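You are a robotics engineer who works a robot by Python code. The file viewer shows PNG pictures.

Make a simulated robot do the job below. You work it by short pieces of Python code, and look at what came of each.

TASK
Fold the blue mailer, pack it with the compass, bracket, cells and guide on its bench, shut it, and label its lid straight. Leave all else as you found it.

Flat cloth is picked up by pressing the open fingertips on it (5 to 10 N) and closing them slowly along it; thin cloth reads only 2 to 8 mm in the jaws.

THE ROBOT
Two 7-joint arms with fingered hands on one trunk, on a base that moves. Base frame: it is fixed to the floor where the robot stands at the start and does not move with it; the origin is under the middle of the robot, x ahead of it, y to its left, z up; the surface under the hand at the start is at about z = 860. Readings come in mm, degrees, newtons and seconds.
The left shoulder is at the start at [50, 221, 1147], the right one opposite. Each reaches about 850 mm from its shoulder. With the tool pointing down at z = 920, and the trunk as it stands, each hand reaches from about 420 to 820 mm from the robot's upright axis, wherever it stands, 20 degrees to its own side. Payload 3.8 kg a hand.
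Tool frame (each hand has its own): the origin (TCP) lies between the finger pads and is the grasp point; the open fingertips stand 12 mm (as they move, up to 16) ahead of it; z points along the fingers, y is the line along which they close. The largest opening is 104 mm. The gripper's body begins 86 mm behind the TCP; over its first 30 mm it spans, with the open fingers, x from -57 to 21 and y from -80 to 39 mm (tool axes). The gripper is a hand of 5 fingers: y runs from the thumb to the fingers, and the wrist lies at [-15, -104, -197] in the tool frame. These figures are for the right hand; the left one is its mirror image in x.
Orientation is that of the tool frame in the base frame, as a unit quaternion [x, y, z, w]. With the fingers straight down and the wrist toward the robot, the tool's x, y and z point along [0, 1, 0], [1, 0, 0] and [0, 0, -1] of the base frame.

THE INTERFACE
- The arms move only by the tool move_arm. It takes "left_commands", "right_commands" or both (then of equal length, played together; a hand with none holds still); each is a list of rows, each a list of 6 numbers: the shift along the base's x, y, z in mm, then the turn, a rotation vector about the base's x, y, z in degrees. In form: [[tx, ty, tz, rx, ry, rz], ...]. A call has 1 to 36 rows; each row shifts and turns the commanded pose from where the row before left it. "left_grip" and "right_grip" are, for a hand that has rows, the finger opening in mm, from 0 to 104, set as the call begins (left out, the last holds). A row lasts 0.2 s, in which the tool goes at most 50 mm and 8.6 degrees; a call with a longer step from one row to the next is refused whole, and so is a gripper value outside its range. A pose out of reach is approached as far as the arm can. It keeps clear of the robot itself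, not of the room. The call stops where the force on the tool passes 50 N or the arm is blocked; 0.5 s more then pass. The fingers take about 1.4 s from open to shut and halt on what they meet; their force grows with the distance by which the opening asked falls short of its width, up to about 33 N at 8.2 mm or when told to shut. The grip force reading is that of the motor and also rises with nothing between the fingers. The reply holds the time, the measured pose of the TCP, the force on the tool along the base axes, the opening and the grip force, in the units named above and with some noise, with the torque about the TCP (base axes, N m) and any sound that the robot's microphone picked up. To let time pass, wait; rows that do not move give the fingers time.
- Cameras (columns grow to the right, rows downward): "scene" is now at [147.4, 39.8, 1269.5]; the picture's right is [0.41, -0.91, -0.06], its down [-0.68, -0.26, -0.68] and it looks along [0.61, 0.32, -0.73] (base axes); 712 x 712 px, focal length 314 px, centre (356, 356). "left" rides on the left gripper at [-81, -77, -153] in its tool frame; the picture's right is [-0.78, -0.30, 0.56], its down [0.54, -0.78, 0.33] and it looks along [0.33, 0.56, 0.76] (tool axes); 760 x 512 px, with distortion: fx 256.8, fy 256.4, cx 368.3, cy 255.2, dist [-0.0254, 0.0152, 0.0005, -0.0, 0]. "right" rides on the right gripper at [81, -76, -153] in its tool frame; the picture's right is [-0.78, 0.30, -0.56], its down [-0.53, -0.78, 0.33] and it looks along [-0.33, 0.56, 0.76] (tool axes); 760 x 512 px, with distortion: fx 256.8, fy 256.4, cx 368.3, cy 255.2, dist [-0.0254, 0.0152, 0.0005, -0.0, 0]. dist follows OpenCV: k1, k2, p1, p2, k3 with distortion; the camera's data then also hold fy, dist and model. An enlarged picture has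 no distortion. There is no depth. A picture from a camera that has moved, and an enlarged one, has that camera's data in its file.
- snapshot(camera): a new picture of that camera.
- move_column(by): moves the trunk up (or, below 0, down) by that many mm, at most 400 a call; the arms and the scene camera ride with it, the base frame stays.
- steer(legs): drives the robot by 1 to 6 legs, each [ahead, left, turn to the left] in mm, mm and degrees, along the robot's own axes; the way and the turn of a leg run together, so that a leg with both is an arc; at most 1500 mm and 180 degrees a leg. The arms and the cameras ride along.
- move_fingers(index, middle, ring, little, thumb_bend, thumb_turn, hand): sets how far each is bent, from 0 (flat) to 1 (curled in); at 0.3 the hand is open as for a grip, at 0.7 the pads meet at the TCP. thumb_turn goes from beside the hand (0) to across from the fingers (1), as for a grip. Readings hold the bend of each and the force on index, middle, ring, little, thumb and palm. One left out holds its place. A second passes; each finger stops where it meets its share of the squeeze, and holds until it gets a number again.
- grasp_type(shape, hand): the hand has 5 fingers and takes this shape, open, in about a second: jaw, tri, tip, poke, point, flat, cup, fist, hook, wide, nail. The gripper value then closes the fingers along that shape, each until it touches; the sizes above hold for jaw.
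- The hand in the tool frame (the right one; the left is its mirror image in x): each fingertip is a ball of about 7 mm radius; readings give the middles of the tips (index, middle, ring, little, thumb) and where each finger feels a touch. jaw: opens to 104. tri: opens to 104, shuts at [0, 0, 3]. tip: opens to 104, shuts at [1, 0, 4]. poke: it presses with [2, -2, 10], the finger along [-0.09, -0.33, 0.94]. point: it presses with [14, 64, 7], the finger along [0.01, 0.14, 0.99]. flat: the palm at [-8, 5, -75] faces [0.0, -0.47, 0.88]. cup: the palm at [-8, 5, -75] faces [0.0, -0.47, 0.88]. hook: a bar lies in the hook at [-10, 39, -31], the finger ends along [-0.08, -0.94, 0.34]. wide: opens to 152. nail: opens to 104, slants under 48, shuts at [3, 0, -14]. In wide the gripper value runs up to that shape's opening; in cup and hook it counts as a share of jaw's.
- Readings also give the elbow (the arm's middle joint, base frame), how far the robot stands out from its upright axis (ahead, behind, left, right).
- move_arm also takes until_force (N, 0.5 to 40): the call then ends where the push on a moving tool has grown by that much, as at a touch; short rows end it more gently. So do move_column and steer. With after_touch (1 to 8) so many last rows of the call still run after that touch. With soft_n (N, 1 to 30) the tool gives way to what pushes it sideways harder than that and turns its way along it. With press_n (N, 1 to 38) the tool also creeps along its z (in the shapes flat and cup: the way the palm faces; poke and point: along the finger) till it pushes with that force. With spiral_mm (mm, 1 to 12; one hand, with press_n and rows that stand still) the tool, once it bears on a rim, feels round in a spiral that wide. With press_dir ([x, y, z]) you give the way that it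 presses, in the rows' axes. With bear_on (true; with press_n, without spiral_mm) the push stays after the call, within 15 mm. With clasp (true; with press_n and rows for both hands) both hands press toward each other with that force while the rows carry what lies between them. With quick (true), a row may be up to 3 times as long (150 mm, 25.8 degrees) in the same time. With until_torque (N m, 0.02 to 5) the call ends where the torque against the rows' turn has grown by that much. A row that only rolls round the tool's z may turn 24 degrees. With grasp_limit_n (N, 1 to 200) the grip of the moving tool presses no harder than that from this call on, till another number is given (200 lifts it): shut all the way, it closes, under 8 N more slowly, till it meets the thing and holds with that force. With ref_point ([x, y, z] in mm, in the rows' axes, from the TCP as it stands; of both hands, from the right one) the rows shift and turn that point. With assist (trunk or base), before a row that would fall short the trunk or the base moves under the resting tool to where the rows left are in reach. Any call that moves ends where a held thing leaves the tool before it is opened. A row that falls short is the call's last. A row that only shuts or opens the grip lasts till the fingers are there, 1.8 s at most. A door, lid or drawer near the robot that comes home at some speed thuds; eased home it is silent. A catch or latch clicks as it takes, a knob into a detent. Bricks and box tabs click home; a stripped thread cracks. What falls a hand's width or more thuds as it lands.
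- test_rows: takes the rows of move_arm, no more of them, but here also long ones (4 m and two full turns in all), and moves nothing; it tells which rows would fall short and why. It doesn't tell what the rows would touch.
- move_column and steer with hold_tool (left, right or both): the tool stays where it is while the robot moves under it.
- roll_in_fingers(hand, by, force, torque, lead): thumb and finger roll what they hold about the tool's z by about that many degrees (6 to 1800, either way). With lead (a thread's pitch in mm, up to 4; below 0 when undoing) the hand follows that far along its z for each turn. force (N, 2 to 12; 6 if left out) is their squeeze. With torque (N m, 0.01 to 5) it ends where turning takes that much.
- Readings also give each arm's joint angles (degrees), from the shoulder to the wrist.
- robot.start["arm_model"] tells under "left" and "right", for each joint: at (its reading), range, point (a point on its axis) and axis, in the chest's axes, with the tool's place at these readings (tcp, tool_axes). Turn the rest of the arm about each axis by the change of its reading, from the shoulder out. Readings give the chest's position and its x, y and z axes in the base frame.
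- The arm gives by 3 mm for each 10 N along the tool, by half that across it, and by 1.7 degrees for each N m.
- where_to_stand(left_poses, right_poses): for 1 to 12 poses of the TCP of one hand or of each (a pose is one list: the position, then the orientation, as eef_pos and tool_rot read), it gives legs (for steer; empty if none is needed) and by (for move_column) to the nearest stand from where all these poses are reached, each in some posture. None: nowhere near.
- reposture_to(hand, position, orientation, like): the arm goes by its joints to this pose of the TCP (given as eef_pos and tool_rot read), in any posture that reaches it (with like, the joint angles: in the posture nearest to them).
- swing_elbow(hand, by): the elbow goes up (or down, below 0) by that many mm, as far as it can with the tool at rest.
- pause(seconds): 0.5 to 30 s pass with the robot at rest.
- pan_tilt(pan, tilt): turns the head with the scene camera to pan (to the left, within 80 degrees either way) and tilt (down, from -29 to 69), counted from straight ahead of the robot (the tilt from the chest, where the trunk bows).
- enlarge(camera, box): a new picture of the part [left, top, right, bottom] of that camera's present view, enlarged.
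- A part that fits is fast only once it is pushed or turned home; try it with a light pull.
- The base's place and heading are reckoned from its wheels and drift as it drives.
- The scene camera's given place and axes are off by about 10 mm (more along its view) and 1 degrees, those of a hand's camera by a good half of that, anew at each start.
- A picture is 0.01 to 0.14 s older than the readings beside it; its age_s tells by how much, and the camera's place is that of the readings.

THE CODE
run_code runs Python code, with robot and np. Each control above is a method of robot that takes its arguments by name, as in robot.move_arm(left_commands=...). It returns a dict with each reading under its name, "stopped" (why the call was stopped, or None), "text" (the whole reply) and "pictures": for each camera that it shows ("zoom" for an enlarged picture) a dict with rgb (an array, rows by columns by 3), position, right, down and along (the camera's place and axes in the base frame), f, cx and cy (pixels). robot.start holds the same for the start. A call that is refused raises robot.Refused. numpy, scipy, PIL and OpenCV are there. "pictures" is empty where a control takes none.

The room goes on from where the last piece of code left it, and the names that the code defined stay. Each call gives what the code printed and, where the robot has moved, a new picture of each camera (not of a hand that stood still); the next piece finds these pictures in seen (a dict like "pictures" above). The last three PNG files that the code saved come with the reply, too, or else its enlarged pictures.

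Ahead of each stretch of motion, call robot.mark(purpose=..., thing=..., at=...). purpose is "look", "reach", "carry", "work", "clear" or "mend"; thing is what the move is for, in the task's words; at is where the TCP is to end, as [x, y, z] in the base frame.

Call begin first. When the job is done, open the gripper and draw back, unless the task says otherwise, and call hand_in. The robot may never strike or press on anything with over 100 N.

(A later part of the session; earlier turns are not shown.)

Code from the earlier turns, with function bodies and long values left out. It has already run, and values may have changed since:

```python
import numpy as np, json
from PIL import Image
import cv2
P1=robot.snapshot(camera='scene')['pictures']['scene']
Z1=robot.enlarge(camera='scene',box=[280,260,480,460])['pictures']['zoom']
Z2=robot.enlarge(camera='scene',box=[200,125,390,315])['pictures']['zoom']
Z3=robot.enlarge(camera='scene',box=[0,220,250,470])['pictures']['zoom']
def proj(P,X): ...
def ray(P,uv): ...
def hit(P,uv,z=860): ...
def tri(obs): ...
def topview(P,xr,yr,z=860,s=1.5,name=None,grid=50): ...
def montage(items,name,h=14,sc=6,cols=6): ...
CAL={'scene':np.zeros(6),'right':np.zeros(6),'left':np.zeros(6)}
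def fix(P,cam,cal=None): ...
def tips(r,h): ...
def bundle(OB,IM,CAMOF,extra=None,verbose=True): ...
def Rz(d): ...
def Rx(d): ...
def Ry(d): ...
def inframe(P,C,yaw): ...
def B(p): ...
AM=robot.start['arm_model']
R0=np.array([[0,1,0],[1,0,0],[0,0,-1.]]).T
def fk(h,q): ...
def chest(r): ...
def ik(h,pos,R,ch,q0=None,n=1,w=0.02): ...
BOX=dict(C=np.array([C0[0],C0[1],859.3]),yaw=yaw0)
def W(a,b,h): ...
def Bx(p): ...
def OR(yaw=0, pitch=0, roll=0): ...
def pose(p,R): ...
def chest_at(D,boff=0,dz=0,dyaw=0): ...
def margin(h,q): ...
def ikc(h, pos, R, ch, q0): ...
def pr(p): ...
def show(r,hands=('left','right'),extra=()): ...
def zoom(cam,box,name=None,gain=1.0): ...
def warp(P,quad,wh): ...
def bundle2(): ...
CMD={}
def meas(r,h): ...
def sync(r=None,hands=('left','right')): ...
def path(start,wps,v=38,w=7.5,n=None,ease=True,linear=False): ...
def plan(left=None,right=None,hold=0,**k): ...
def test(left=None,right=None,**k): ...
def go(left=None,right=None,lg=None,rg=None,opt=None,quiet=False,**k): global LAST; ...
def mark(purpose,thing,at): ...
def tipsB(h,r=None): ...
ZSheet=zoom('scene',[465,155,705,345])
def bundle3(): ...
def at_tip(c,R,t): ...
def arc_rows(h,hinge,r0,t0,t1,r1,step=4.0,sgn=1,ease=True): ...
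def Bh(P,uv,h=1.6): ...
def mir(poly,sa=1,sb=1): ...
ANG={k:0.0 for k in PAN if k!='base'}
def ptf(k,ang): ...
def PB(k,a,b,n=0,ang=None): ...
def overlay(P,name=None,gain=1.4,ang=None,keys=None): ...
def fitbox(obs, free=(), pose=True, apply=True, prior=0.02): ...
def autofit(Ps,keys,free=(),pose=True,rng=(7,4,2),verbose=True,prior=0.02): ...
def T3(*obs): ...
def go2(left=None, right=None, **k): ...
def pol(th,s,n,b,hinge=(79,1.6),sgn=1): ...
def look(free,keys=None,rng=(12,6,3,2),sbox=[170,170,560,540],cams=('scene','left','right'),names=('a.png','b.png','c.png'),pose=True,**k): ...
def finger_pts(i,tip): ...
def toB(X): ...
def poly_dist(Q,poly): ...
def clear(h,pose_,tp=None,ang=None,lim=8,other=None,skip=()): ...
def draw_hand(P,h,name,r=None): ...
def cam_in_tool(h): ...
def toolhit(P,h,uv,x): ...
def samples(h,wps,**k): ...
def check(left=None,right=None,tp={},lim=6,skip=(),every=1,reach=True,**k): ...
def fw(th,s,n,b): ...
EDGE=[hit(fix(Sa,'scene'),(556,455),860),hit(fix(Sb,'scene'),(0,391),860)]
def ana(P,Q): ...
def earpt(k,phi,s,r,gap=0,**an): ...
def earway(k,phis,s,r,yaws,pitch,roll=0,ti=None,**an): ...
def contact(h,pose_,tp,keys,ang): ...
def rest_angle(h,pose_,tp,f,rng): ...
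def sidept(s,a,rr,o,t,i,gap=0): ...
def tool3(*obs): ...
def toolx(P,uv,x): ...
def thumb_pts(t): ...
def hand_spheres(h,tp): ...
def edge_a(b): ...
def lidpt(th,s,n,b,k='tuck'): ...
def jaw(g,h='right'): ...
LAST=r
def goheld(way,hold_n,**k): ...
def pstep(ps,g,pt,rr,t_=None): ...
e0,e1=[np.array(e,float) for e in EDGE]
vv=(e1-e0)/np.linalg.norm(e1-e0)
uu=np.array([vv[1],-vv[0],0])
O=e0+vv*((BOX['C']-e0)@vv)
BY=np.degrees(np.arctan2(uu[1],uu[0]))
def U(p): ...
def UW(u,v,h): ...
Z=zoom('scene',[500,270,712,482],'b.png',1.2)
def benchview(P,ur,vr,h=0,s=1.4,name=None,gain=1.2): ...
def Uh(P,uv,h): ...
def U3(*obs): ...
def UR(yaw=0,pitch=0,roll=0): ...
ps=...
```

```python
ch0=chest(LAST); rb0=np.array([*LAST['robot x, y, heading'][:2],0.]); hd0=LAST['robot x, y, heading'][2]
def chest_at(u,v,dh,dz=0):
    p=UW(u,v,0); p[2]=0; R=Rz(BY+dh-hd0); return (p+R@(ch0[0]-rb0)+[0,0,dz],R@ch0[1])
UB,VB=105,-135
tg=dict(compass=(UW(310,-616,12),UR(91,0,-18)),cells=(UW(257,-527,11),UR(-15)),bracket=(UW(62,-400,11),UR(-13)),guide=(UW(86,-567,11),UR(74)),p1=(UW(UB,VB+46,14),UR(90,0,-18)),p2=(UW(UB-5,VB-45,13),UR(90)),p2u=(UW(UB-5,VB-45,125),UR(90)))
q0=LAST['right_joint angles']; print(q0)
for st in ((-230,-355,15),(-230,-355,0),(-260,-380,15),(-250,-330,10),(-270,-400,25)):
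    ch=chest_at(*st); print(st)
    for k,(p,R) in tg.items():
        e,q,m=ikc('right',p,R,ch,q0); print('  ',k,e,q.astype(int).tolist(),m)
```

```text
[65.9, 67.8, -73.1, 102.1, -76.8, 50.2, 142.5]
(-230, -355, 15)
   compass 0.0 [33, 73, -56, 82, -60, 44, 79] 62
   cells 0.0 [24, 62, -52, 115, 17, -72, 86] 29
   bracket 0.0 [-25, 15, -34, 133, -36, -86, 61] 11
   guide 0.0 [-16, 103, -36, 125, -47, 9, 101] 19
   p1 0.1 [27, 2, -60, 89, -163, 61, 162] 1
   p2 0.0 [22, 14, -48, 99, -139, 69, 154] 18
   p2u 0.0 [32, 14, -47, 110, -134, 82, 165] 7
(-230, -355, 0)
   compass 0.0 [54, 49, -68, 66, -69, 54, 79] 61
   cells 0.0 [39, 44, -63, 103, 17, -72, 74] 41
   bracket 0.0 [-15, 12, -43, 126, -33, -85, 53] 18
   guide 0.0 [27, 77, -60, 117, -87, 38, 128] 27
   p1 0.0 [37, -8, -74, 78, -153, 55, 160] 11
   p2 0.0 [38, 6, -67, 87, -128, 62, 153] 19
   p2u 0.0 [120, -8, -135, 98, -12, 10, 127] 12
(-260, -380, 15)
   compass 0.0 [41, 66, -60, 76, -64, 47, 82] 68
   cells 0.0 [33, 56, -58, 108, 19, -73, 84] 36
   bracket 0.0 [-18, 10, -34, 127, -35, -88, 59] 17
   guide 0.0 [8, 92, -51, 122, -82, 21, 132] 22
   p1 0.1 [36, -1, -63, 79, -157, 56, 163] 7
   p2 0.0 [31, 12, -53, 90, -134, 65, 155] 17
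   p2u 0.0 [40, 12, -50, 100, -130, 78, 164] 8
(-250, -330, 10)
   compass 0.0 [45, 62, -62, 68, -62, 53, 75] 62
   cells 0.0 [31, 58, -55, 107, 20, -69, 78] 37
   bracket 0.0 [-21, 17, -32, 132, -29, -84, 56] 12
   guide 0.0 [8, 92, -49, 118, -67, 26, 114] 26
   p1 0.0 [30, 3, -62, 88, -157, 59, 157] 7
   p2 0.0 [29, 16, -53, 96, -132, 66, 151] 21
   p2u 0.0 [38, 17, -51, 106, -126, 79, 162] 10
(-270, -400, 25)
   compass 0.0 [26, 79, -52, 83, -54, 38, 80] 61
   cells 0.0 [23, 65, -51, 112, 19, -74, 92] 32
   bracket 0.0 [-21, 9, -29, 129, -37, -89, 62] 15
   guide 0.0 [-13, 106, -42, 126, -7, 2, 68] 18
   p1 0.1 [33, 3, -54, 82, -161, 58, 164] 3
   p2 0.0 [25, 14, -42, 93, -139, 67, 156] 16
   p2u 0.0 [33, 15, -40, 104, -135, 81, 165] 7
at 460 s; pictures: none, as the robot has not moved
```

```python
UB,VB=105,-150
tg.update(p1=(UW(UB,VB+46,14),UR(90,0,-12)),p2=(UW(UB-5,VB-45,13),UR(90)),p2u=(UW(UB-5,VB-45,125),UR(90)),compass=(UW(310,-616,12),UR(91,0,-12)))
qn=[50,15,-51,59,69,-74,-64]
for st in ((-300,-300,0),(-280,-250,0),(-300,-260,8),(-270,-200,0),(-330,-330,8)):
    ch=chest_at(*st); print(st)
    for k,(p,R) in tg.items():
        e,q,m=ikc('right',p,R,ch,q0); e2,q2,m2=ikc('right',p,R,ch,qn); print('  ',k,e,q.astype(int).tolist(),m,' | ',e2,q2.astype(int).tolist(),m2)
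```

```text
(-300, -300, 0)
   compass 16.4 [68, 23, -65, 11, -69, 72, 58] 9  |  16.4 [64, 21, -24, 11, 71, -76, -122] 9
   cells 0.0 [43, 42, -59, 87, 24, -63, 62] 52  |  0.0 [43, 42, -59, 87, 24, -63, 62] 52
   bracket 0.0 [-5, 19, -34, 122, -17, -83, 51] 22  |  0.0 [-5, 19, -34, 122, -17, -83, 51] 22
   guide 0.0 [40, 72, -67, 99, -72, 46, 113] 45  |  0.0 [12, 62, -29, 99, 93, -59, -64] 45
   p1 0.0 [46, 2, -72, 76, -130, 53, 149] 23  |  0.0 [52, 4, -80, 76, 55, -48, -26] 27
   p2 0.0 [50, 16, -73, 82, -108, 56, 144] 28  |  0.0 [50, 16, -73, 82, 71, -56, -36] 39
   p2u 0.0 [62, 20, -73, 93, -102, 63, 154] 18  |  0.0 [64, 20, -75, 93, 79, -62, -25] 43
(-280, -250, 0)
   compass 16.5 [67, 28, -65, 11, -67, 75, 55] 9  |  16.5 [64, 26, -29, 11, 78, -78, -125] 9
   cells 0.0 [39, 50, -56, 91, 26, -59, 60] 53  |  0.0 [39, 50, -56, 91, 26, -59, 60] 53
   bracket 0.0 [-8, 33, -32, 129, -9, -80, 57] 15  |  0.0 [-8, 33, -32, 129, -9, -80, 57] 15
   guide 0.0 [33, 78, -61, 98, -65, 48, 103] 46  |  0.0 [1, 64, -17, 98, 97, -62, -72] 46
   p1 0.0 [37, 10, -64, 89, -135, 59, 147] 25  |  0.0 [47, 14, -76, 89, 51, -52, -26] 37
   p2 0.0 [43, 25, -66, 93, -111, 60, 142] 30  |  0.0 [45, 26, -70, 93, 71, -57, -37] 49
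   p2u 0.0 [57, 29, -68, 104, -103, 65, 154] 18  |  0.0 [61, 31, -73, 104, 80, -62, -25] 40
(-300, -260, 8)
   compass 9.0 [65, 36, -65, 11, -64, 76, 55] 9  |  9.0 [61, 33, -22, 11, 76, -80, -125] 9
   cells 0.0 [34, 57, -53, 94, 27, -59, 66] 50  |  0.0 [34, 57, -53, 94, 27, -59, 66] 50
   bracket 0.0 [-13, 33, -26, 130, -10, -81, 60] 14  |  0.0 [-13, 33, -26, 130, -10, -81, 60] 14
   guide 0.0 [19, 86, -53, 101, -56, 40, 99] 43  |  0.0 [-19, 59, 6, 101, 93, -65, -71] 43
   p1 0.0 [34, 14, -57, 90, -138, 60, 147] 25  |  0.0 [45, 19, -71, 90, 50, -52, -23] 42
   p2 0.0 [37, 29, -58, 94, -114, 61, 144] 28  |  0.0 [43, 32, -66, 94, 70, -56, -34] 50
   p2u 0.0 [50, 34, -60, 105, -106, 68, 155] 17  |  0.0 [59, 37, -70, 105, 79, -61, -23] 39
(-270, -200, 0)
   compass 25.2 [66, 32, -65, 11, -66, 76, 51] 9  |  25.2 [63, 30, -26, 11, 76, -79, -129] 9
   cells 0.0 [35, 55, -52, 92, 30, -55, 56] 52  |  0.0 [35, 55, -52, 92, 30, -55, 56] 52
   bracket 0.0 [7, 61, -49, 132, 4, -74, 80] 12  |  0.0 [7, 61, -49, 132, 4, -74, 80] 12
   guide 0.0 [27, 81, -56, 93, -58, 51, 93] 51  |  0.0 [-6, 64, -8, 93, 101, -66, -80] 49
   p1 0.0 [30, 17, -58, 98, -135, 62, 143] 29  |  0.0 [42, 22, -71, 98, 51, -54, -29] 45
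   p2 0.0 [40, 34, -65, 99, -108, 59, 139] 33  |  0.0 [42, 35, -67, 99, 73, -58, -40] 45
   p2u 0.0 [59, 40, -72, 110, -97, 61, 151] 21  |  0.0 [58, 40, -70, 110, 82, -62, -29] 34
(-330, -330, 8)
   compass 11.1 [66, 29, -64, 11, -67, 71, 60] 9  |  11.1 [63, 26, -26, 11, 76, -75, -120] 9
   cells 0.0 [43, 46, -58, 87, 24, -64, 67] 51  |  0.0 [43, 46, -58, 87, 24, -64, 67] 51
   bracket 0.0 [-4, 16, -30, 120, -19, -85, 53] 24  |  0.0 [-4, 16, -30, 120, -19, -85, 53] 24
   guide 0.0 [36, 77, -65, 101, -71, 41, 116] 43  |  0.0 [2, 64, -20, 101, 92, -56, -60] 43
   p1 0.0 [49, 3, -70, 70, -129, 51, 151] 21  |  0.0 [54, 5, -77, 70, 56, -46, -25] 28
   p2 0.0 [50, 18, -70, 78, -108, 55, 145] 27  |  0.0 [50, 18, -70, 78, 71, -55, -35] 41
   p2u 0.0 [61, 22, -68, 90, -104, 63, 155] 17  |  0.0 [63, 23, -72, 90, 78, -61, -24] 46
at 460 s; pictures: none, as the robot has not moved
```

```python
S=robot.snapshot(camera='scene')['pictures']['scene']; S['cam']='scene'
print('right wall',[U(hit(fix(S,'scene'),p,0)) for p in ((603,500),(672,645))])
ST=(-255,-295,4); ch=chest_at(*ST)
for k,(p,R) in dict(tg,pre=(UW(300,-616,150),UR(85,0,-12))).items():
    e,q,m=ikc('right',p,R,ch,q0); print('  ',k,e,q.astype(int).tolist(),m)
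pL,RL=meas(LAST,'left'); print(Bx(pL),LAST['left_ft_force'])
CMD['left']=(pL-[0,0,7.5],RL)
dy=BY-BOX['yaw']; Cn=UW(UB,VB,0)
pe=Cn+Rz(dy)@(pL-BOX['C'])+[0,0,0.8]; Re=Rz(BY-90-2.3)@Ry(2)@R0
lw=[(pL+[0,0,0.8],Rz(BOX['yaw']-92.3)@Ry(4)@R0),(pe,Re)]
# right hand: the compass's approach pose, carried back to the present stand
pr=UW(295,-616,150); Rr=UR(85,0,-10); pb=UW(ST[0],ST[1],-860); Rb=Rz(hd0-BY-ST[2])
rw=[(rb0+Rb@(pr-pb),Rb@Rr)]; print(U(rw[0][0]))
print(robot.test_rows(**plan(left=lw,right=rw,v=30))['text'].split('\n')[0])
Lpark=(UW(15,150,150),UR(-55,15,0))
for st in ((-455,20,0),ST,(-375,-150,0)): print(ikc('left',*Lpark,chest_at(*st),LAST['left_joint angles']))
```

```text
right wall [array([  166.6, -1021.6,  -860. ]), array([ -294.6, -1046.9,  -860. ])]
   compass 0.0 [59, 47, -71, 44, -61, 67, 69] 42
   cells 0.0 [35, 54, -57, 102, 22, -65, 70] 42
   bracket 0.0 [-17, 22, -31, 131, -22, -82, 54] 13
   guide 0.0 [21, 85, -56, 110, -67, 37, 110] 34
   p1 0.0 [33, 6, -63, 90, -144, 60, 152] 20
   p2 0.0 [33, 20, -58, 97, -124, 65, 147] 25
   p2u 0.0 [43, 22, -56, 107, -118, 75, 159] 13
   pre 0.0 [70, 63, -73, 71, -63, 67, 92] 48
[ -5.23 124.77  29.6 ] [-2.6, 3.6, 26.7]
[  68.1 -343.4  150. ]
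every row is in reach
(0.0, array([ 33.,  55., -40., 111.,  78., -48., -20.]), 33)
(0.0, array([-30.,  45.,  45., 106., 105., -87., -71.]), 28)
(0.0, array([-15.,  52.,  18., 115.,  94., -67., -49.]), 29)
at 460 s; pictures: scene
```

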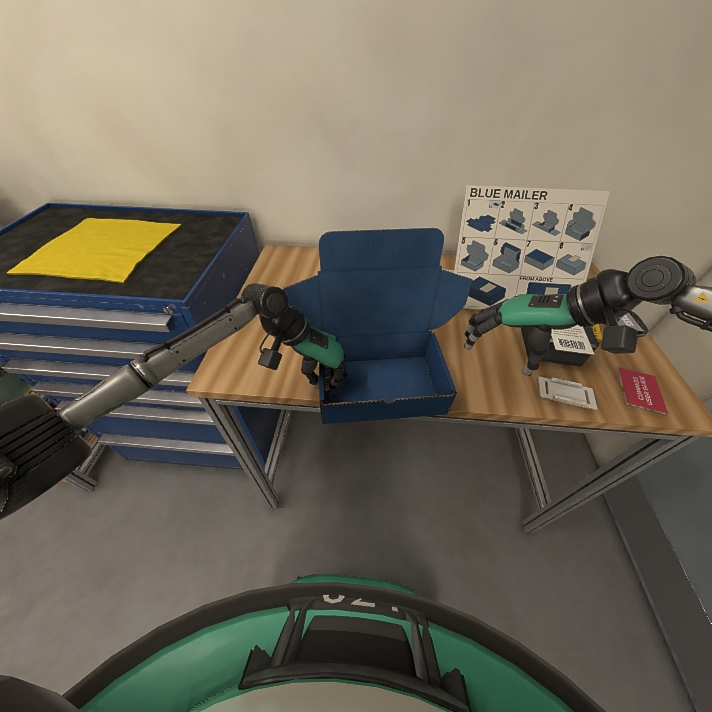

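```python
pr=UW(285,-636,150); rw=[(rb0+Rb@(pr-pb),Rb@Rr)]
mark('carry','blue mailer',pe)
r=go2(left=lw,right=rw,v=24,w=6); 
BOX['C']=Cn; BOX['yaw']=BY
mark('clear','blue mailer',Lpark[0])
pL,RL=meas(LAST,'left')
r=go2(left=[(pL+[0,0,1],RL)],lg=50,n=2,quiet=True); show(r,('left',)); sync(hands=('left',))
lw=[(CMD['left'][0]+[0,0,70],OR(-90,3,0)),(W(-25,175,140),OR(-78,8,0)),Lpark]
check(left=lw,tp={'left':jaw(50,'left')},v=40,lim=4)
r=go2(left=lw,v=40)
Ps=look(['back','lid','front'],keys=['base','back','lid','tuck','wL','wR','oL','oR','front'],sbox=[310,190,570,450],rng=(20,12,6,3,2))
print(U(BOX['C']),BOX['yaw']-BY)
```

```text
t 463.3 stopped None 
left box [ 43.1 -34.   30.7] ypr [-102.5   -2.6   -0.5] F [-4.2  4.3 10.7] gap 11.2 ff [18.4, 7.0, 1.1, 0.0, 28.9, 0.1] q [62, -4, -52, 30, 75, -70, -72]
right box [ -57.3 -361.6  145.3] ypr [70.2  0.  -9.7] F [ 0.6  0.  -0.5] gap 85.0 ff [0.0, 0.1, 0.0, 0.0, 0.1, 0.1] q [65, 65, -67, 70, -64, 72, 91]
  | left joints allow a turn about the tool's z of: [0.0, -140.0]
  | right joints allow a turn about the tool's z of: [50.0, -290.0]
t 464.9 stopped None 
left box [-11.4 125.2  25.4] ypr [-91.6  -3.7  -1.1] F [0.6 0.5 0.7] gap 49.2 ff [0.0, 0.0, 0.0, 0.0, 0.0, 0.1] q [62, -2, -59, 33, 80, -68, -70]
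  | left joints allow a turn about the tool's z of: [0.0, -140.0]
8 rows: every row is in reach
t 467.0 stopped None 
left box [-87.1 298.1 146.8] ypr [-55.3  15.4  -0. ] F [-0.1 -0.4  0.7] gap 50.1 ff [0.1, 0.0, 0.1, 0.1, 0.1, 0.1] q [32, 56, -39, 112, 78, -47, -20]
right box [ -46.7 -215.4  144.1] ypr [80.7 -0.  -9.6] F [-0.4  0.2 -0.6] gap 85.0 ff [0.0, 0.0, 0.0, 0.0, 0.0, 0.1] q [65, 65, -67, 70, -64, 72, 91]
  | left joints allow a turn about the tool's z of: [170.0, -110.0]
shift [10.9  2.9] dyaw 6.46 {'back': 82.4, 'lid': 4.1, 'front': 84.6} n [249, 196, 206] med 1.39
[ 115.9 -147.1    0. ] 6.462548093395034
at 467 s; pictures: scene, right, left, a.png, b.png, c.png
```

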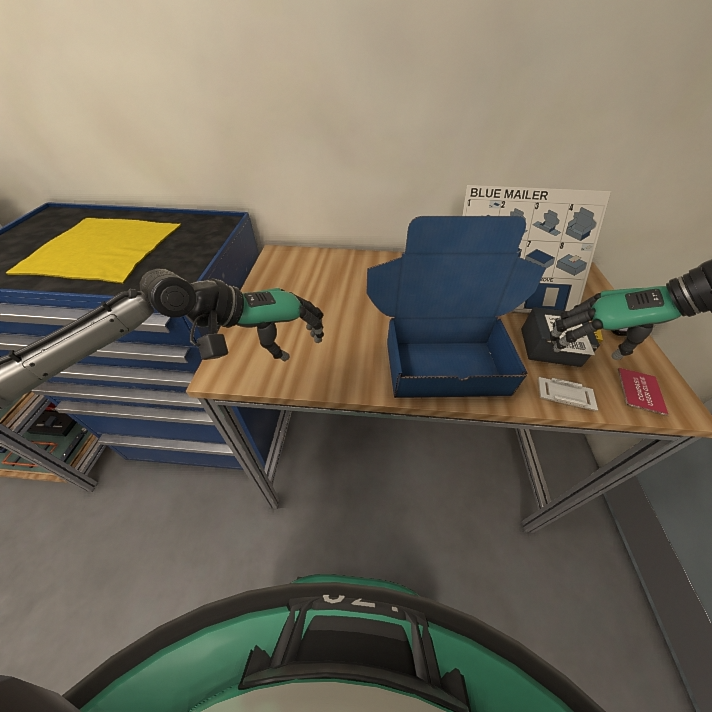

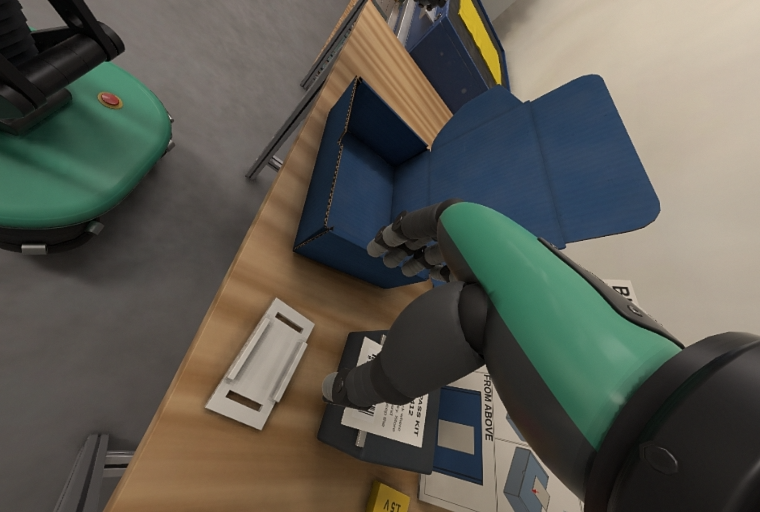

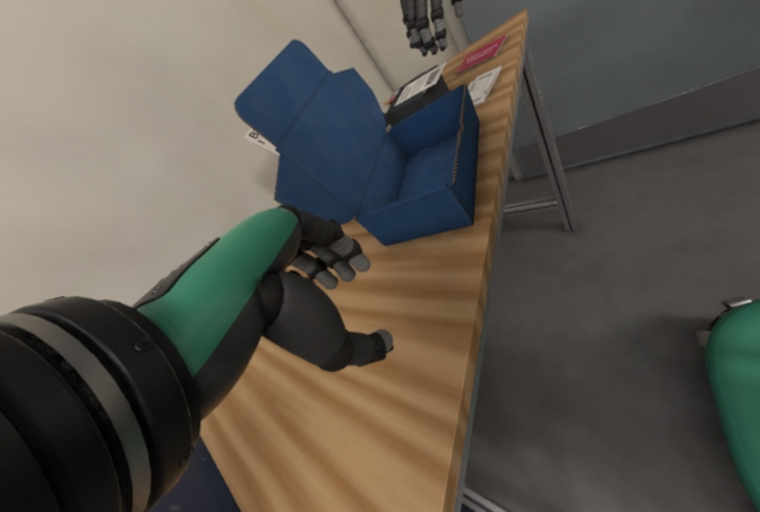

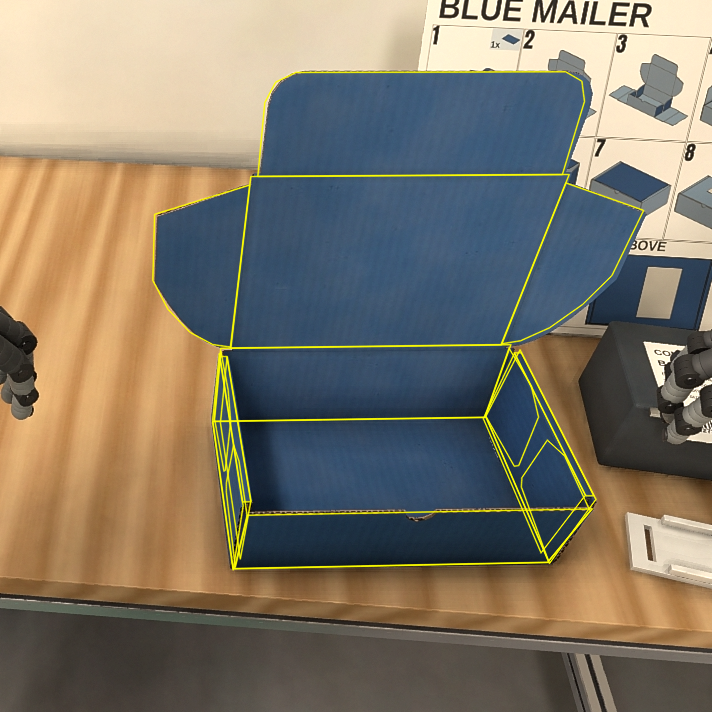

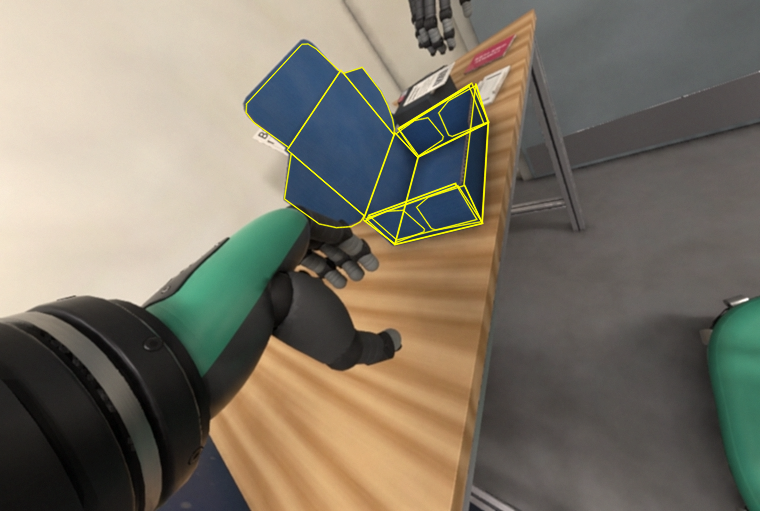

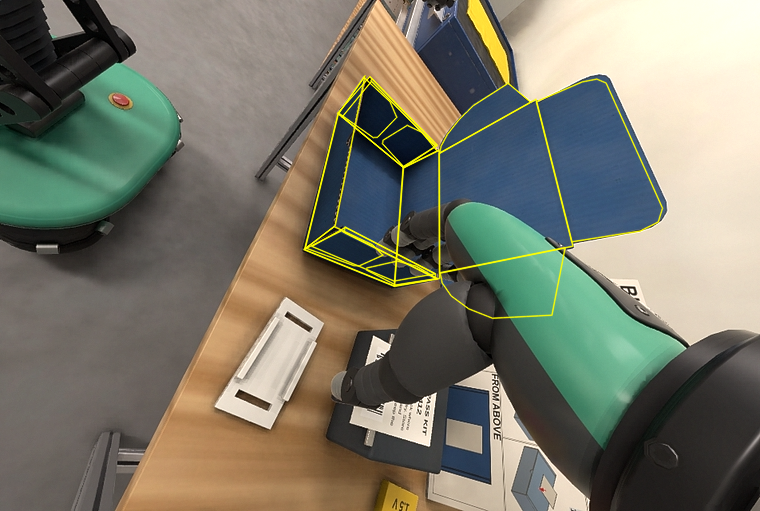

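```python
import inspect
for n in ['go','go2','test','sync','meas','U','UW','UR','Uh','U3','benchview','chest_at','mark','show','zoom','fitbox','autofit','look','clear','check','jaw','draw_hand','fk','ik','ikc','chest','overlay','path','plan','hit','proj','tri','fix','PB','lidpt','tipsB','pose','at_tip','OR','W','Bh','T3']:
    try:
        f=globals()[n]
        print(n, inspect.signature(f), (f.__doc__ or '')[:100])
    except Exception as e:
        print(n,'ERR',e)
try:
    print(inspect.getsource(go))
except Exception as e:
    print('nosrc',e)
print(BOX, ANG)
print({k:(v if not isinstance(v,(dict,)) else '...') for k,v in LAST.items() if k not in ('text','pictures')})
P=robot.snapshot(camera='scene')
print(P.keys())
```

```text
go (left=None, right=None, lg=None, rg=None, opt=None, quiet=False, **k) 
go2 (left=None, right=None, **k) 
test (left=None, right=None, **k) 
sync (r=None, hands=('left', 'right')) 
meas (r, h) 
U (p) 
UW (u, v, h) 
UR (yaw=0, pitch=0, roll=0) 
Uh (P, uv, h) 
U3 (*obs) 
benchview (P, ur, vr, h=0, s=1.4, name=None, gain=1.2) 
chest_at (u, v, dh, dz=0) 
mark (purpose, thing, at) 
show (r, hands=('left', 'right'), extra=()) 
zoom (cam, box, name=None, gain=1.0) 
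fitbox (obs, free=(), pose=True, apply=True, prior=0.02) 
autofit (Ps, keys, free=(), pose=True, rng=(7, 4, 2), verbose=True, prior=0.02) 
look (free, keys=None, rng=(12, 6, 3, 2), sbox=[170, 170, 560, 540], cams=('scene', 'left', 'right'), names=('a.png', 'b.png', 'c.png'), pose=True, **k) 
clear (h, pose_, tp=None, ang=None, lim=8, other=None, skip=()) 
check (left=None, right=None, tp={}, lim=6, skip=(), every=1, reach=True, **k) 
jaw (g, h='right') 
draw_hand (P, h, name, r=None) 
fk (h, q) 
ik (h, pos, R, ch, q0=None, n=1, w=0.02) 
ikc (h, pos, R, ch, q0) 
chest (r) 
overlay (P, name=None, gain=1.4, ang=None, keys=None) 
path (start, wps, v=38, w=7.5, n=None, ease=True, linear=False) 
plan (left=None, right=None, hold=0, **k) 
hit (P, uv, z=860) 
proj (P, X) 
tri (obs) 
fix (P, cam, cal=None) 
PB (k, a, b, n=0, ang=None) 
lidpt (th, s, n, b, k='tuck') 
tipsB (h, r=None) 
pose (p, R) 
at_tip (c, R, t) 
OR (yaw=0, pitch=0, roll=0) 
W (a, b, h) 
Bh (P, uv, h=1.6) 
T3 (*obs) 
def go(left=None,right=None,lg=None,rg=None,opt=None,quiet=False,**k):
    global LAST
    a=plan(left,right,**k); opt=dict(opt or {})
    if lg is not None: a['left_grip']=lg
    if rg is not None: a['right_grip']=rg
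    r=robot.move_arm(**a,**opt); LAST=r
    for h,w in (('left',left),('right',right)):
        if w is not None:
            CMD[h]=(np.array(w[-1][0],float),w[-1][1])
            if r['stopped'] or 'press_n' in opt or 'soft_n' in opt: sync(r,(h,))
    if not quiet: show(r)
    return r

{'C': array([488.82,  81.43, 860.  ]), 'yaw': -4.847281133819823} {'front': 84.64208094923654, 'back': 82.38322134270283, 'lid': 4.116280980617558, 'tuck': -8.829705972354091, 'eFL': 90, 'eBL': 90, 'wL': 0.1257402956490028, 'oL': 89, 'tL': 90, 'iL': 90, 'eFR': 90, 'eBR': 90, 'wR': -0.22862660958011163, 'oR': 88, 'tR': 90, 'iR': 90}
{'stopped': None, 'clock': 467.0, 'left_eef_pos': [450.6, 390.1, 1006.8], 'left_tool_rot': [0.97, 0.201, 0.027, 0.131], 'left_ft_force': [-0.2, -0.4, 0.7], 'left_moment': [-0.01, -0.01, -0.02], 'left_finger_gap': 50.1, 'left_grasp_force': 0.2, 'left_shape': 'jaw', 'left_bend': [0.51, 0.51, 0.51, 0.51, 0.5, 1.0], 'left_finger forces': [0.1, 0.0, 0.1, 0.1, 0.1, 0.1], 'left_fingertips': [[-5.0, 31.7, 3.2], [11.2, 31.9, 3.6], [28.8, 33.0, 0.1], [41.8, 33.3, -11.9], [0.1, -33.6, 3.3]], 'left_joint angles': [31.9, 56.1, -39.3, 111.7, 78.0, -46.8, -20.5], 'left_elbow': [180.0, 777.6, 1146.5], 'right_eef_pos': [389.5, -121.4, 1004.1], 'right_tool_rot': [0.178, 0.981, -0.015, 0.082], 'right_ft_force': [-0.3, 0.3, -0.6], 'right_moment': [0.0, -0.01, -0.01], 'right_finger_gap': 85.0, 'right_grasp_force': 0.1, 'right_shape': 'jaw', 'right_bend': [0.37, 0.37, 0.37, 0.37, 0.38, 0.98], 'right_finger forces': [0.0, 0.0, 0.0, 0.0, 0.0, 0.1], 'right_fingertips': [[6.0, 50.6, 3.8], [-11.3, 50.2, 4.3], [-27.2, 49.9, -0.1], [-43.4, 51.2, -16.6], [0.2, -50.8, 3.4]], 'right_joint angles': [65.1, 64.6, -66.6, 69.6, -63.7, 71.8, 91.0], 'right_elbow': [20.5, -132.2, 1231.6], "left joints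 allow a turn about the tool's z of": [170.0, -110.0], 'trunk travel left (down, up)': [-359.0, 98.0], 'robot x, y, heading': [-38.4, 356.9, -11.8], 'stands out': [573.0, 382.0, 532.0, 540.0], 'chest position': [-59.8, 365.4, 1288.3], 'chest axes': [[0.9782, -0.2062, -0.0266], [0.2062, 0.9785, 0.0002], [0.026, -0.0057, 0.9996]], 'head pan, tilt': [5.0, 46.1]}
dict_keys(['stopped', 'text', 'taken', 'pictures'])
at 467 s; pictures: none, as the robot has not moved
```

```python
from PIL import Image
Image.fromarray(P['pictures']['scene']['rgb']).save('a.png')
```

```text
at 467 s; pictures: a.png
```

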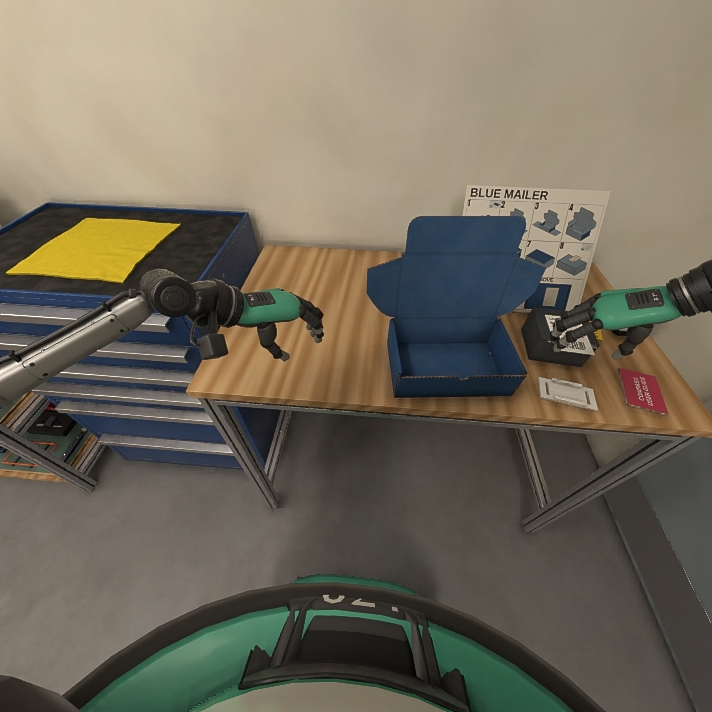

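```python
for n,Z in (('a.png',ZSheet),('b.png',Z2),('c.png',Z1)):
    print(Z['rgb'].shape); Image.fromarray(Z['rgb']).save(n)
print(CAL, O, BY)
```

```text
(712, 712, 3)
(712, 712, 3)
(712, 712, 3)
{'scene': array([ 4.03,  1.02, -6.6 , -0.65,  0.47, -0.71]), 'right': array([ 4.  , -0.69, 13.44,  0.39, -0.33,  0.18]), 'left': array([ 2.45,  3.79, -9.94,  0.27, -0.98,  0.22])} [404.01 248.37 860.  ] -11.309829227214857
at 467 s; pictures: a.png, b.png, c.png
```

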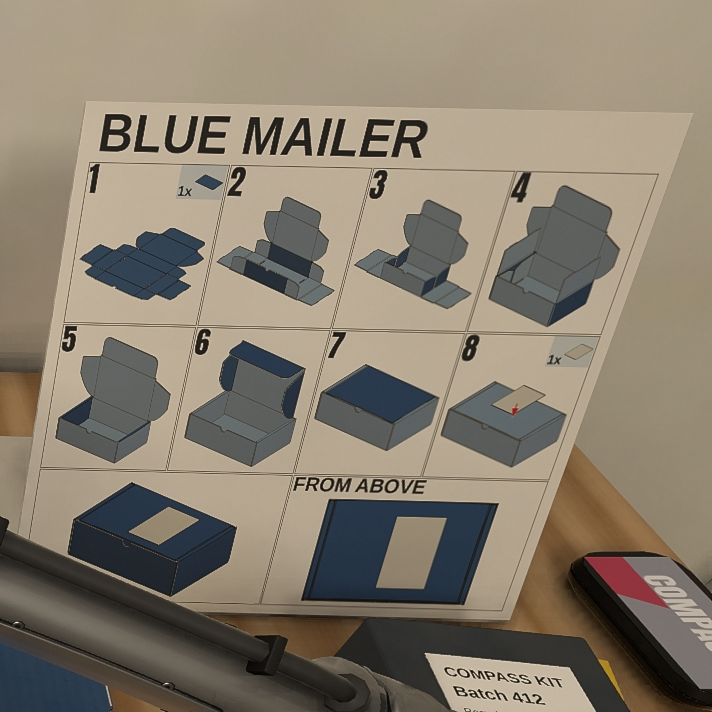

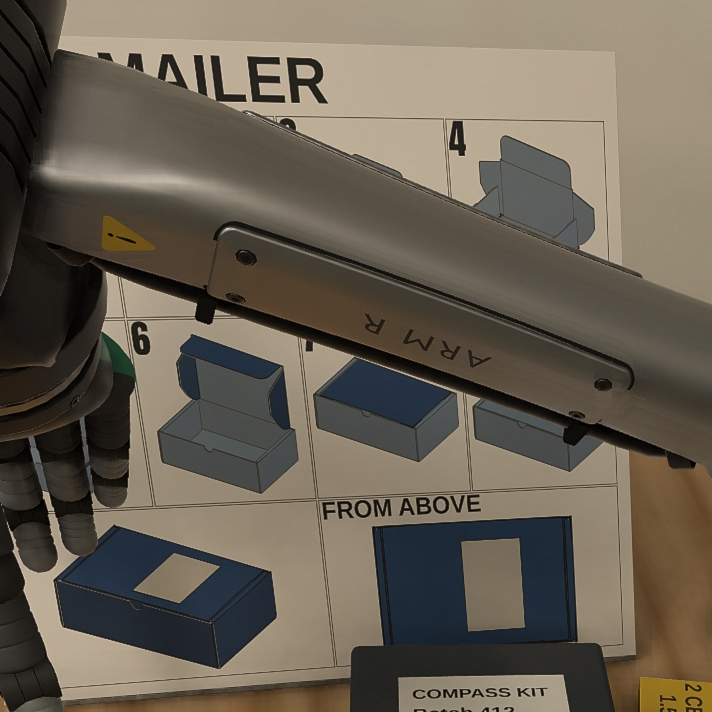

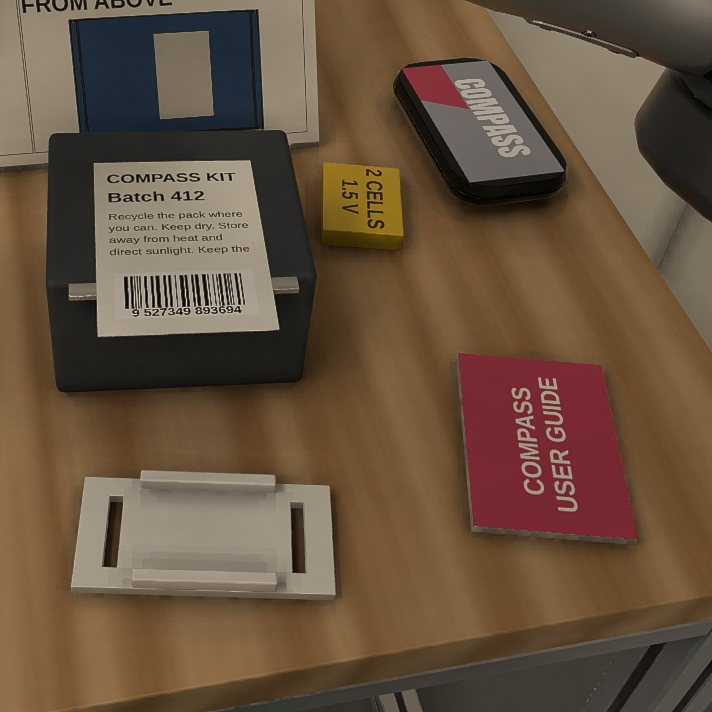

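```python
x,y,hd=LAST['robot x, y, heading']
tgt=UW(-255,-295,0)
d=Rz(-hd)@np.array([tgt[0]-x,tgt[1]-y,0]); turn=BY+4-hd
print(d,turn)
leg=[round(float(d[0])),round(float(d[1])),round(float(turn),1)]
mark('reach','compass',UW(285,-636,150))
r=robot.steer(legs=[leg],hold_tool='left'); LAST=r; sync(r); show(r)
print(r['robot x, y, heading'],U([*r['robot x, y, heading'][:2],860]),U(r['right_eef_pos']),U(r['left_eef_pos']))
```

```text
[ 202.78 -312.94    0.  ] 4.490170772785143
t 470.4 stopped None 
left box [-64.9 302.3 148.2] ypr [-61.6  15.4   0.1] F [ 0.1  0.7 -0.6] gap 50.1 ff [0.1, 0.1, 0.1, 0.0, 0.1, 0.0] q [9, 85, -26, 120, 113, -32, -47]
right box [ -11.5 -317.9  144.2] ypr [75.9 -0.  -9.5] F [0.4 0.3 0.1] gap 85.0 ff [0.0, 0.0, 0.1, 0.0, 0.0, 0.1] q [65, 65, -67, 70, -64, 72, 91]
  | cut short: leg 1
[9.7, 238.7, -10.5] [-384.8  -86.8    0. ] [ 140.3 -464.3  144.2] [ 17.4 146.  148.2]
at 470 s; pictures: scene, right
```

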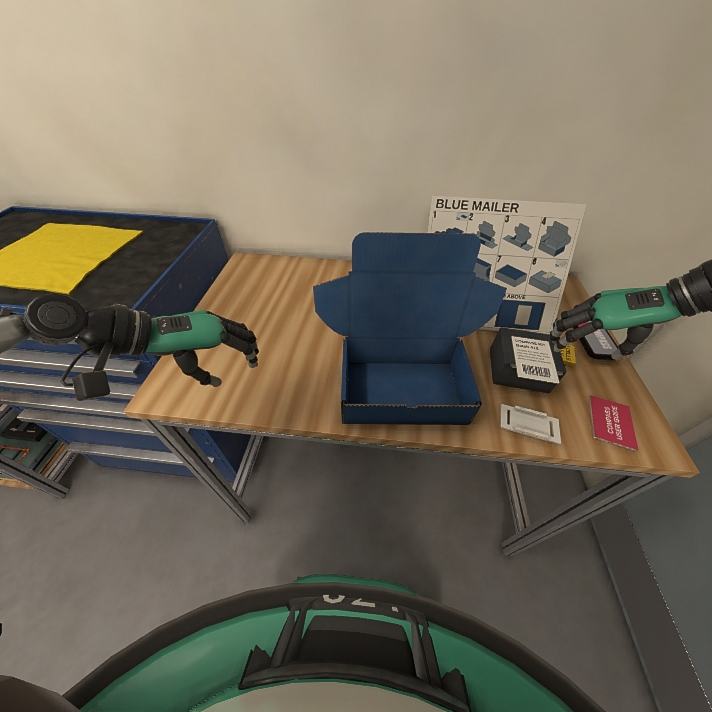

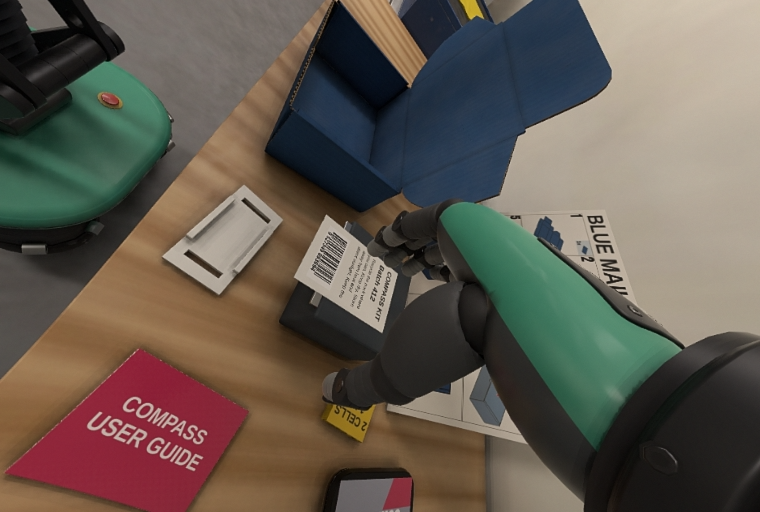

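```python
print(r['text'])
print(np.array(AM['left']['range']).tolist())
chST=chest_at(-255,-295,4)
q=np.array(LAST['left_joint angles'])
for p,R in [(UW(15,150,150),UR(-55,15,0)),(UW(60,150,170),UR(-35,15,0)),(UW(80,130,170),UR(-20,15,0)),(UW(100,120,170),UR(0,15,0)),(UW(100,120,170),UR(-55,15,0))]:
    print(U(p),ikc('left',p,R,chST,q))
```

```text
clock: 470.4
left_eef_pos: [449.7, 388.1, 1008.2]
left_tool_rot: [0.97, 0.202, 0.028, 0.131]
left_ft_force: [0.2, 0.7, -0.6]
left_moment: [0.01, 0.02, 0.02]
left_finger_gap: 50.1
left_grasp_force: 0.2
left_shape: jaw
left_bend: [0.51, 0.51, 0.51, 0.51, 0.5, 1.0]
left_finger forces: [0.1, 0.1, 0.1, 0.0, 0.1, 0.0]
left_fingertips: [[-5.0, 31.7, 3.2], [11.2, 31.9, 3.6], [28.8, 33.0, 0.1], [41.8, 33.3, -11.9], [0.1, -33.6, 3.3]]
left_joint angles: [9.3, 85.2, -26.3, 119.5, 113.1, -31.8, -47.2]
left_elbow: [152.7, 729.6, 1251.5]
right_eef_pos: [450.5, -234.4, 1004.2]
right_tool_rot: [0.164, 0.983, -0.014, 0.082]
right_ft_force: [0.4, 0.3, 0.1]
right_moment: [0.02, 0.03, 0.0]
right_finger_gap: 85.0
right_grasp_force: 0.2
right_shape: jaw
right_bend: [0.37, 0.37, 0.37, 0.37, 0.38, 0.98]
right_finger forces: [0.0, 0.0, 0.1, 0.0, 0.0, 0.1]
right_fingertips: [[6.0, 50.6, 3.8], [-11.3, 50.2, 4.3], [-27.2, 49.9, -0.1], [-43.4, 51.2, -16.6], [0.2, -50.8, 3.4]]
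right_joint angles: [65.1, 64.6, -66.6, 69.6, -63.7, 71.8, 91.0]
right_elbow: [76.9, -256.9, 1232.3]
trunk travel left (down, up): [-359.0, 97.0]
robot x, y, heading: [9.7, 238.7, -10.5]
stands out: [573.0, 382.0, 580.0, 540.0]
chest position: [-12.3, 240.1, 1287.8]
chest axes: [[0.9833, -0.1804, -0.026], [0.1804, 0.9836, -0.0003], [0.0256, -0.0044, 0.9997]]
head pan, tilt: [5.0, 46.1]
cut short: leg 1
[[-66.0, 170.0], [-23.0, 147.0], [-147.0, 147.0], [2.0, 144.0], [-164.0, 164.0], [-115.0, 115.0], [-172.0, 172.0]]
[ 15. 150. 150.] (0.0, array([  95.,  113., -111.,  106.,  139.,  -60.,  -88.]), 25)
[ 60. 150. 170.] (0.0, array([  93.,  114., -107.,  114.,  130.,  -42.,  -65.]), 30)
[ 80. 130. 170.] (0.0, array([-23.,  33.,  42., 124.,  74., -72., -32.]), 20)
[100. 120. 170.] (0.0, array([ 46., 112., -72., 133.,  28., -19.,  68.]), 11)
[100. 120. 170.] (0.0, array([ 77.,  98., -92., 101., 143., -52., -82.]), 21)
at 470 s; pictures: none, as the robot has not moved
```

```python
def relpose(p,R,frm,to):
    # pose at stand 'frm' (x,y,hd) -> same robot-relative pose at stand 'to'
    Rr=Rz(to[2]-frm[2]); q=Rr@(np.array(p)-[frm[0],frm[1],0])+[to[0],to[1],0]; return q,Rr@R
STw=[*UW(-255,-295,0)[:2],BY+4]; now=LAST['robot x, y, heading']
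for p,R in [(UW(60,90,190),UR(-30,15,0)),(UW(70,90,190),UR(-20,25,0)),(UW(80,90,190),UR(-40,25,0))]:
    pn=relpose(p,R,STw,now); print(U(pn[0]),ikc('left',*pn,chest(LAST),q)); test(left=[pn])
```

```text
[-48.8 280.1 190. ] (0.0, array([-26.,  35.,  45., 128.,  83., -76., -36.]), 16)
every row is in reach
left fingertips at the last pose, as now bent (base frame): [[431.0, 507.0, 1054.0], [442.0, 518.0, 1054.0], [454.0, 531.0, 1058.0], [462.0, 542.0, 1070.0], [389.0, 555.0, 1038.0]]
[-38.8 279.5 190. ] (0.0, array([  89.,  123., -109.,  132.,  120.,  -17.,  -48.]), 12)
every row is in reach
left fingertips at the last pose, as now bent (base frame): [[443.0, 509.0, 1060.0], [452.0, 522.0, 1060.0], [461.0, 537.0, 1064.0], [466.0, 551.0, 1075.0], [397.0, 547.0, 1033.0]]
[-28.8 279.  190. ] (0.0, array([ 103.,  115., -116.,  118.,  138.,  -40.,  -73.]), 26)
every row is in reach
left fingertips at the last pose, as now bent (base frame): [[444.0, 500.0, 1060.0], [457.0, 509.0, 1060.0], [471.0, 520.0, 1064.0], [480.0, 531.0, 1075.0], [414.0, 551.0, 1033.0]]
at 470 s; pictures: scene
```

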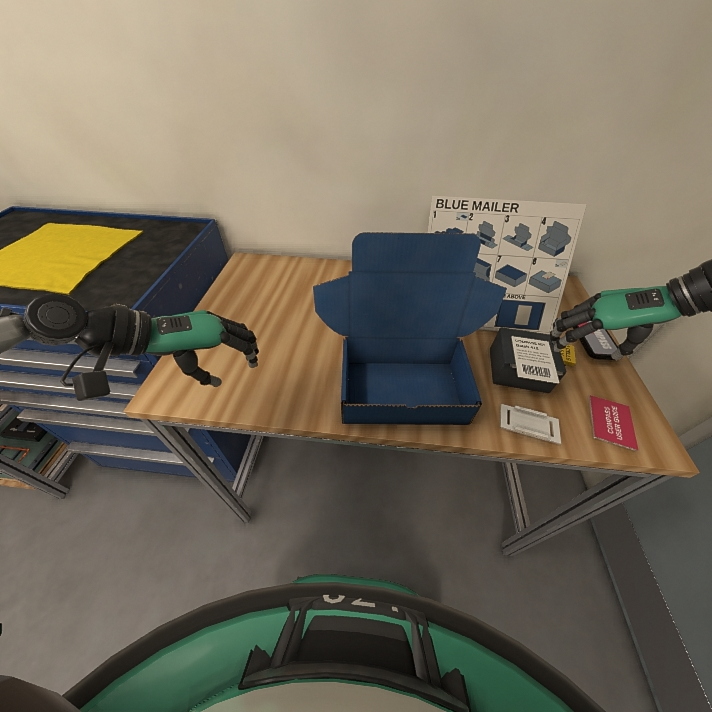

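```python
pn=relpose(UW(70,90,190),UR(-40,20,0),STw,now)
mark('clear','blue mailer',pn[0])
r=go(left=[pn])
if not r['stopped']:
    x,y,hd=LAST['robot x, y, heading']
    d=Rz(-hd)@np.array([STw[0]-x,STw[1]-y,0]); leg=[round(float(d[0])),round(float(d[1])),round(float(STw[2]-hd),1)]
    print(leg)
    mark('reach','compass',UW(285,-636,150))
    r=robot.steer(legs=[leg]); LAST=r; sync(r); show(r)
    print(r['robot x, y, heading'],U([*r['robot x, y, heading'][:2],860]),U(r['right_eef_pos']),U(r['left_eef_pos']))
```

```text
t 471.9 stopped None 
left box [-106.2  441.8  190.4] ypr [-49.6  20.1  -0.3] F [ 0.6 -0.1 -0.6] gap 50.1 ff [0.0, 0.0, 0.1, 0.0, 0.0, 0.0] q [51, 115, -76, 120, 164, -32, -91]
right box [ -11.1 -317.7  144.1] ypr [75.9  0.1 -9.4] F [-0.4 -0.3  0.9] gap 85.0 ff [0.0, 0.0, 0.0, 0.0, 0.0, 0.0] q [65, 65, -67, 70, -64, 72, 91]
  | left joints allow a turn about the tool's z of: [150.0, -70.0]
[127, -210, 3.2]
t 474.4 stopped None 
left box [-15.9 249.4 190.1] ypr [-46.1  20.1  -0.2] F [-0.4  0.1 -0.1] gap 50.1 ff [0.0, 0.0, 0.1, 0.0, 0.0, 0.0] q [51, 115, -76, 120, 164, -32, -91]
right box [ 126.9 -503.9  143.5] ypr [79.4 -0.1 -9.6] F [-0.5 -0.2 -0.3] gap 85.0 ff [0.1, 0.1, 0.0, 0.0, 0.1, 0.0] q [65, 65, -67, 70, -64, 72, 91]
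[101.8, 11.3, -6.8] [-249.8 -291.7    0. ] [ 298.7 -633.5  143.5] [ 72.   99.  190.1]
at 474 s; pictures: scene, right, left
```

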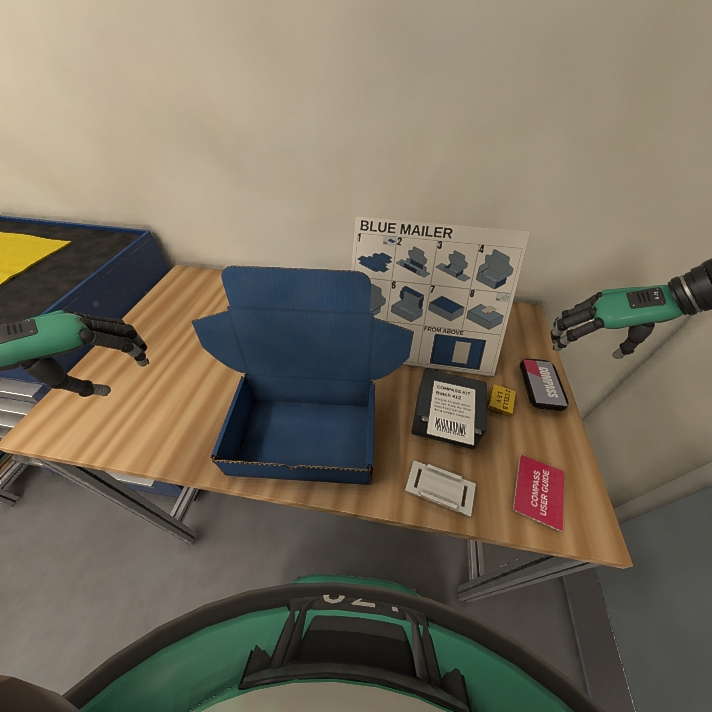

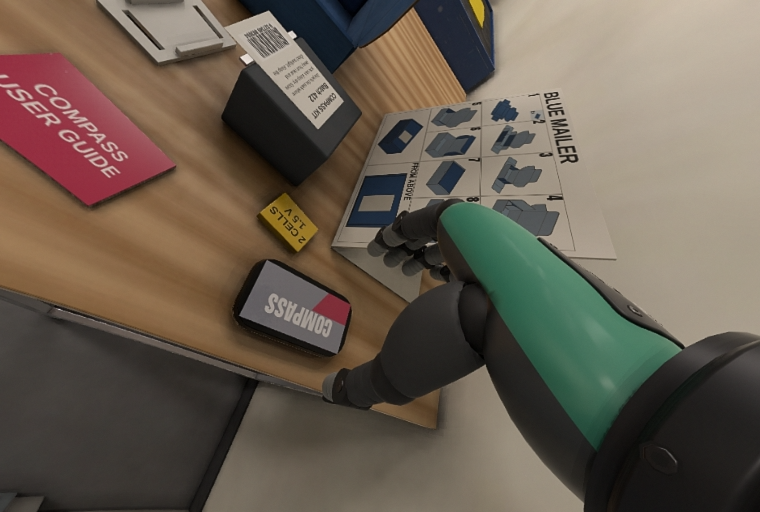

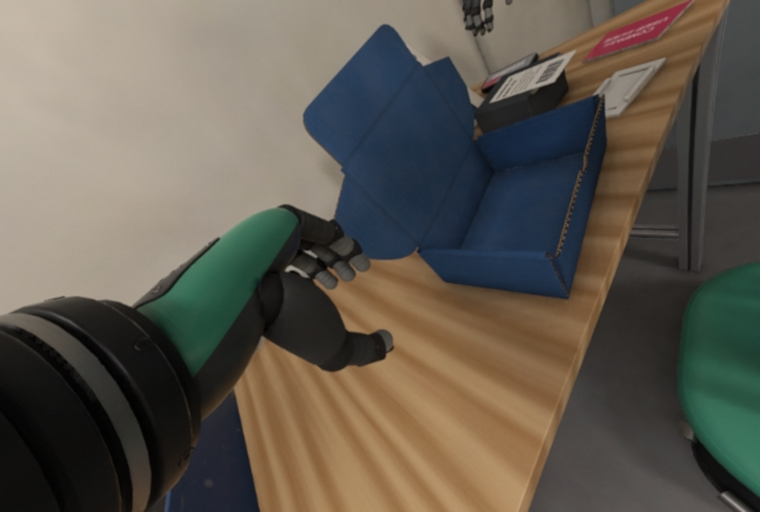

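```python
C_old,y_old=BOX['C'].copy(),BOX['yaw']
Ps=look(['lid','front','back','tuck'],sbox=[170,240,440,510],names=('a.png',None,None))
Zs=zoom('scene',[470,340,590,460],'b.png',1.3)
Zr=zoom('right',[200,170,400,370],'c.png',1.3)
```

```text
shift [-3.9  4.7] dyaw 0.22 {'lid': 2.2, 'front': 92.0, 'back': 83.9, 'tuck': -5.1} n [285, 245, 21] med 1.27
at 474 s; pictures: a.png, b.png, c.png
```

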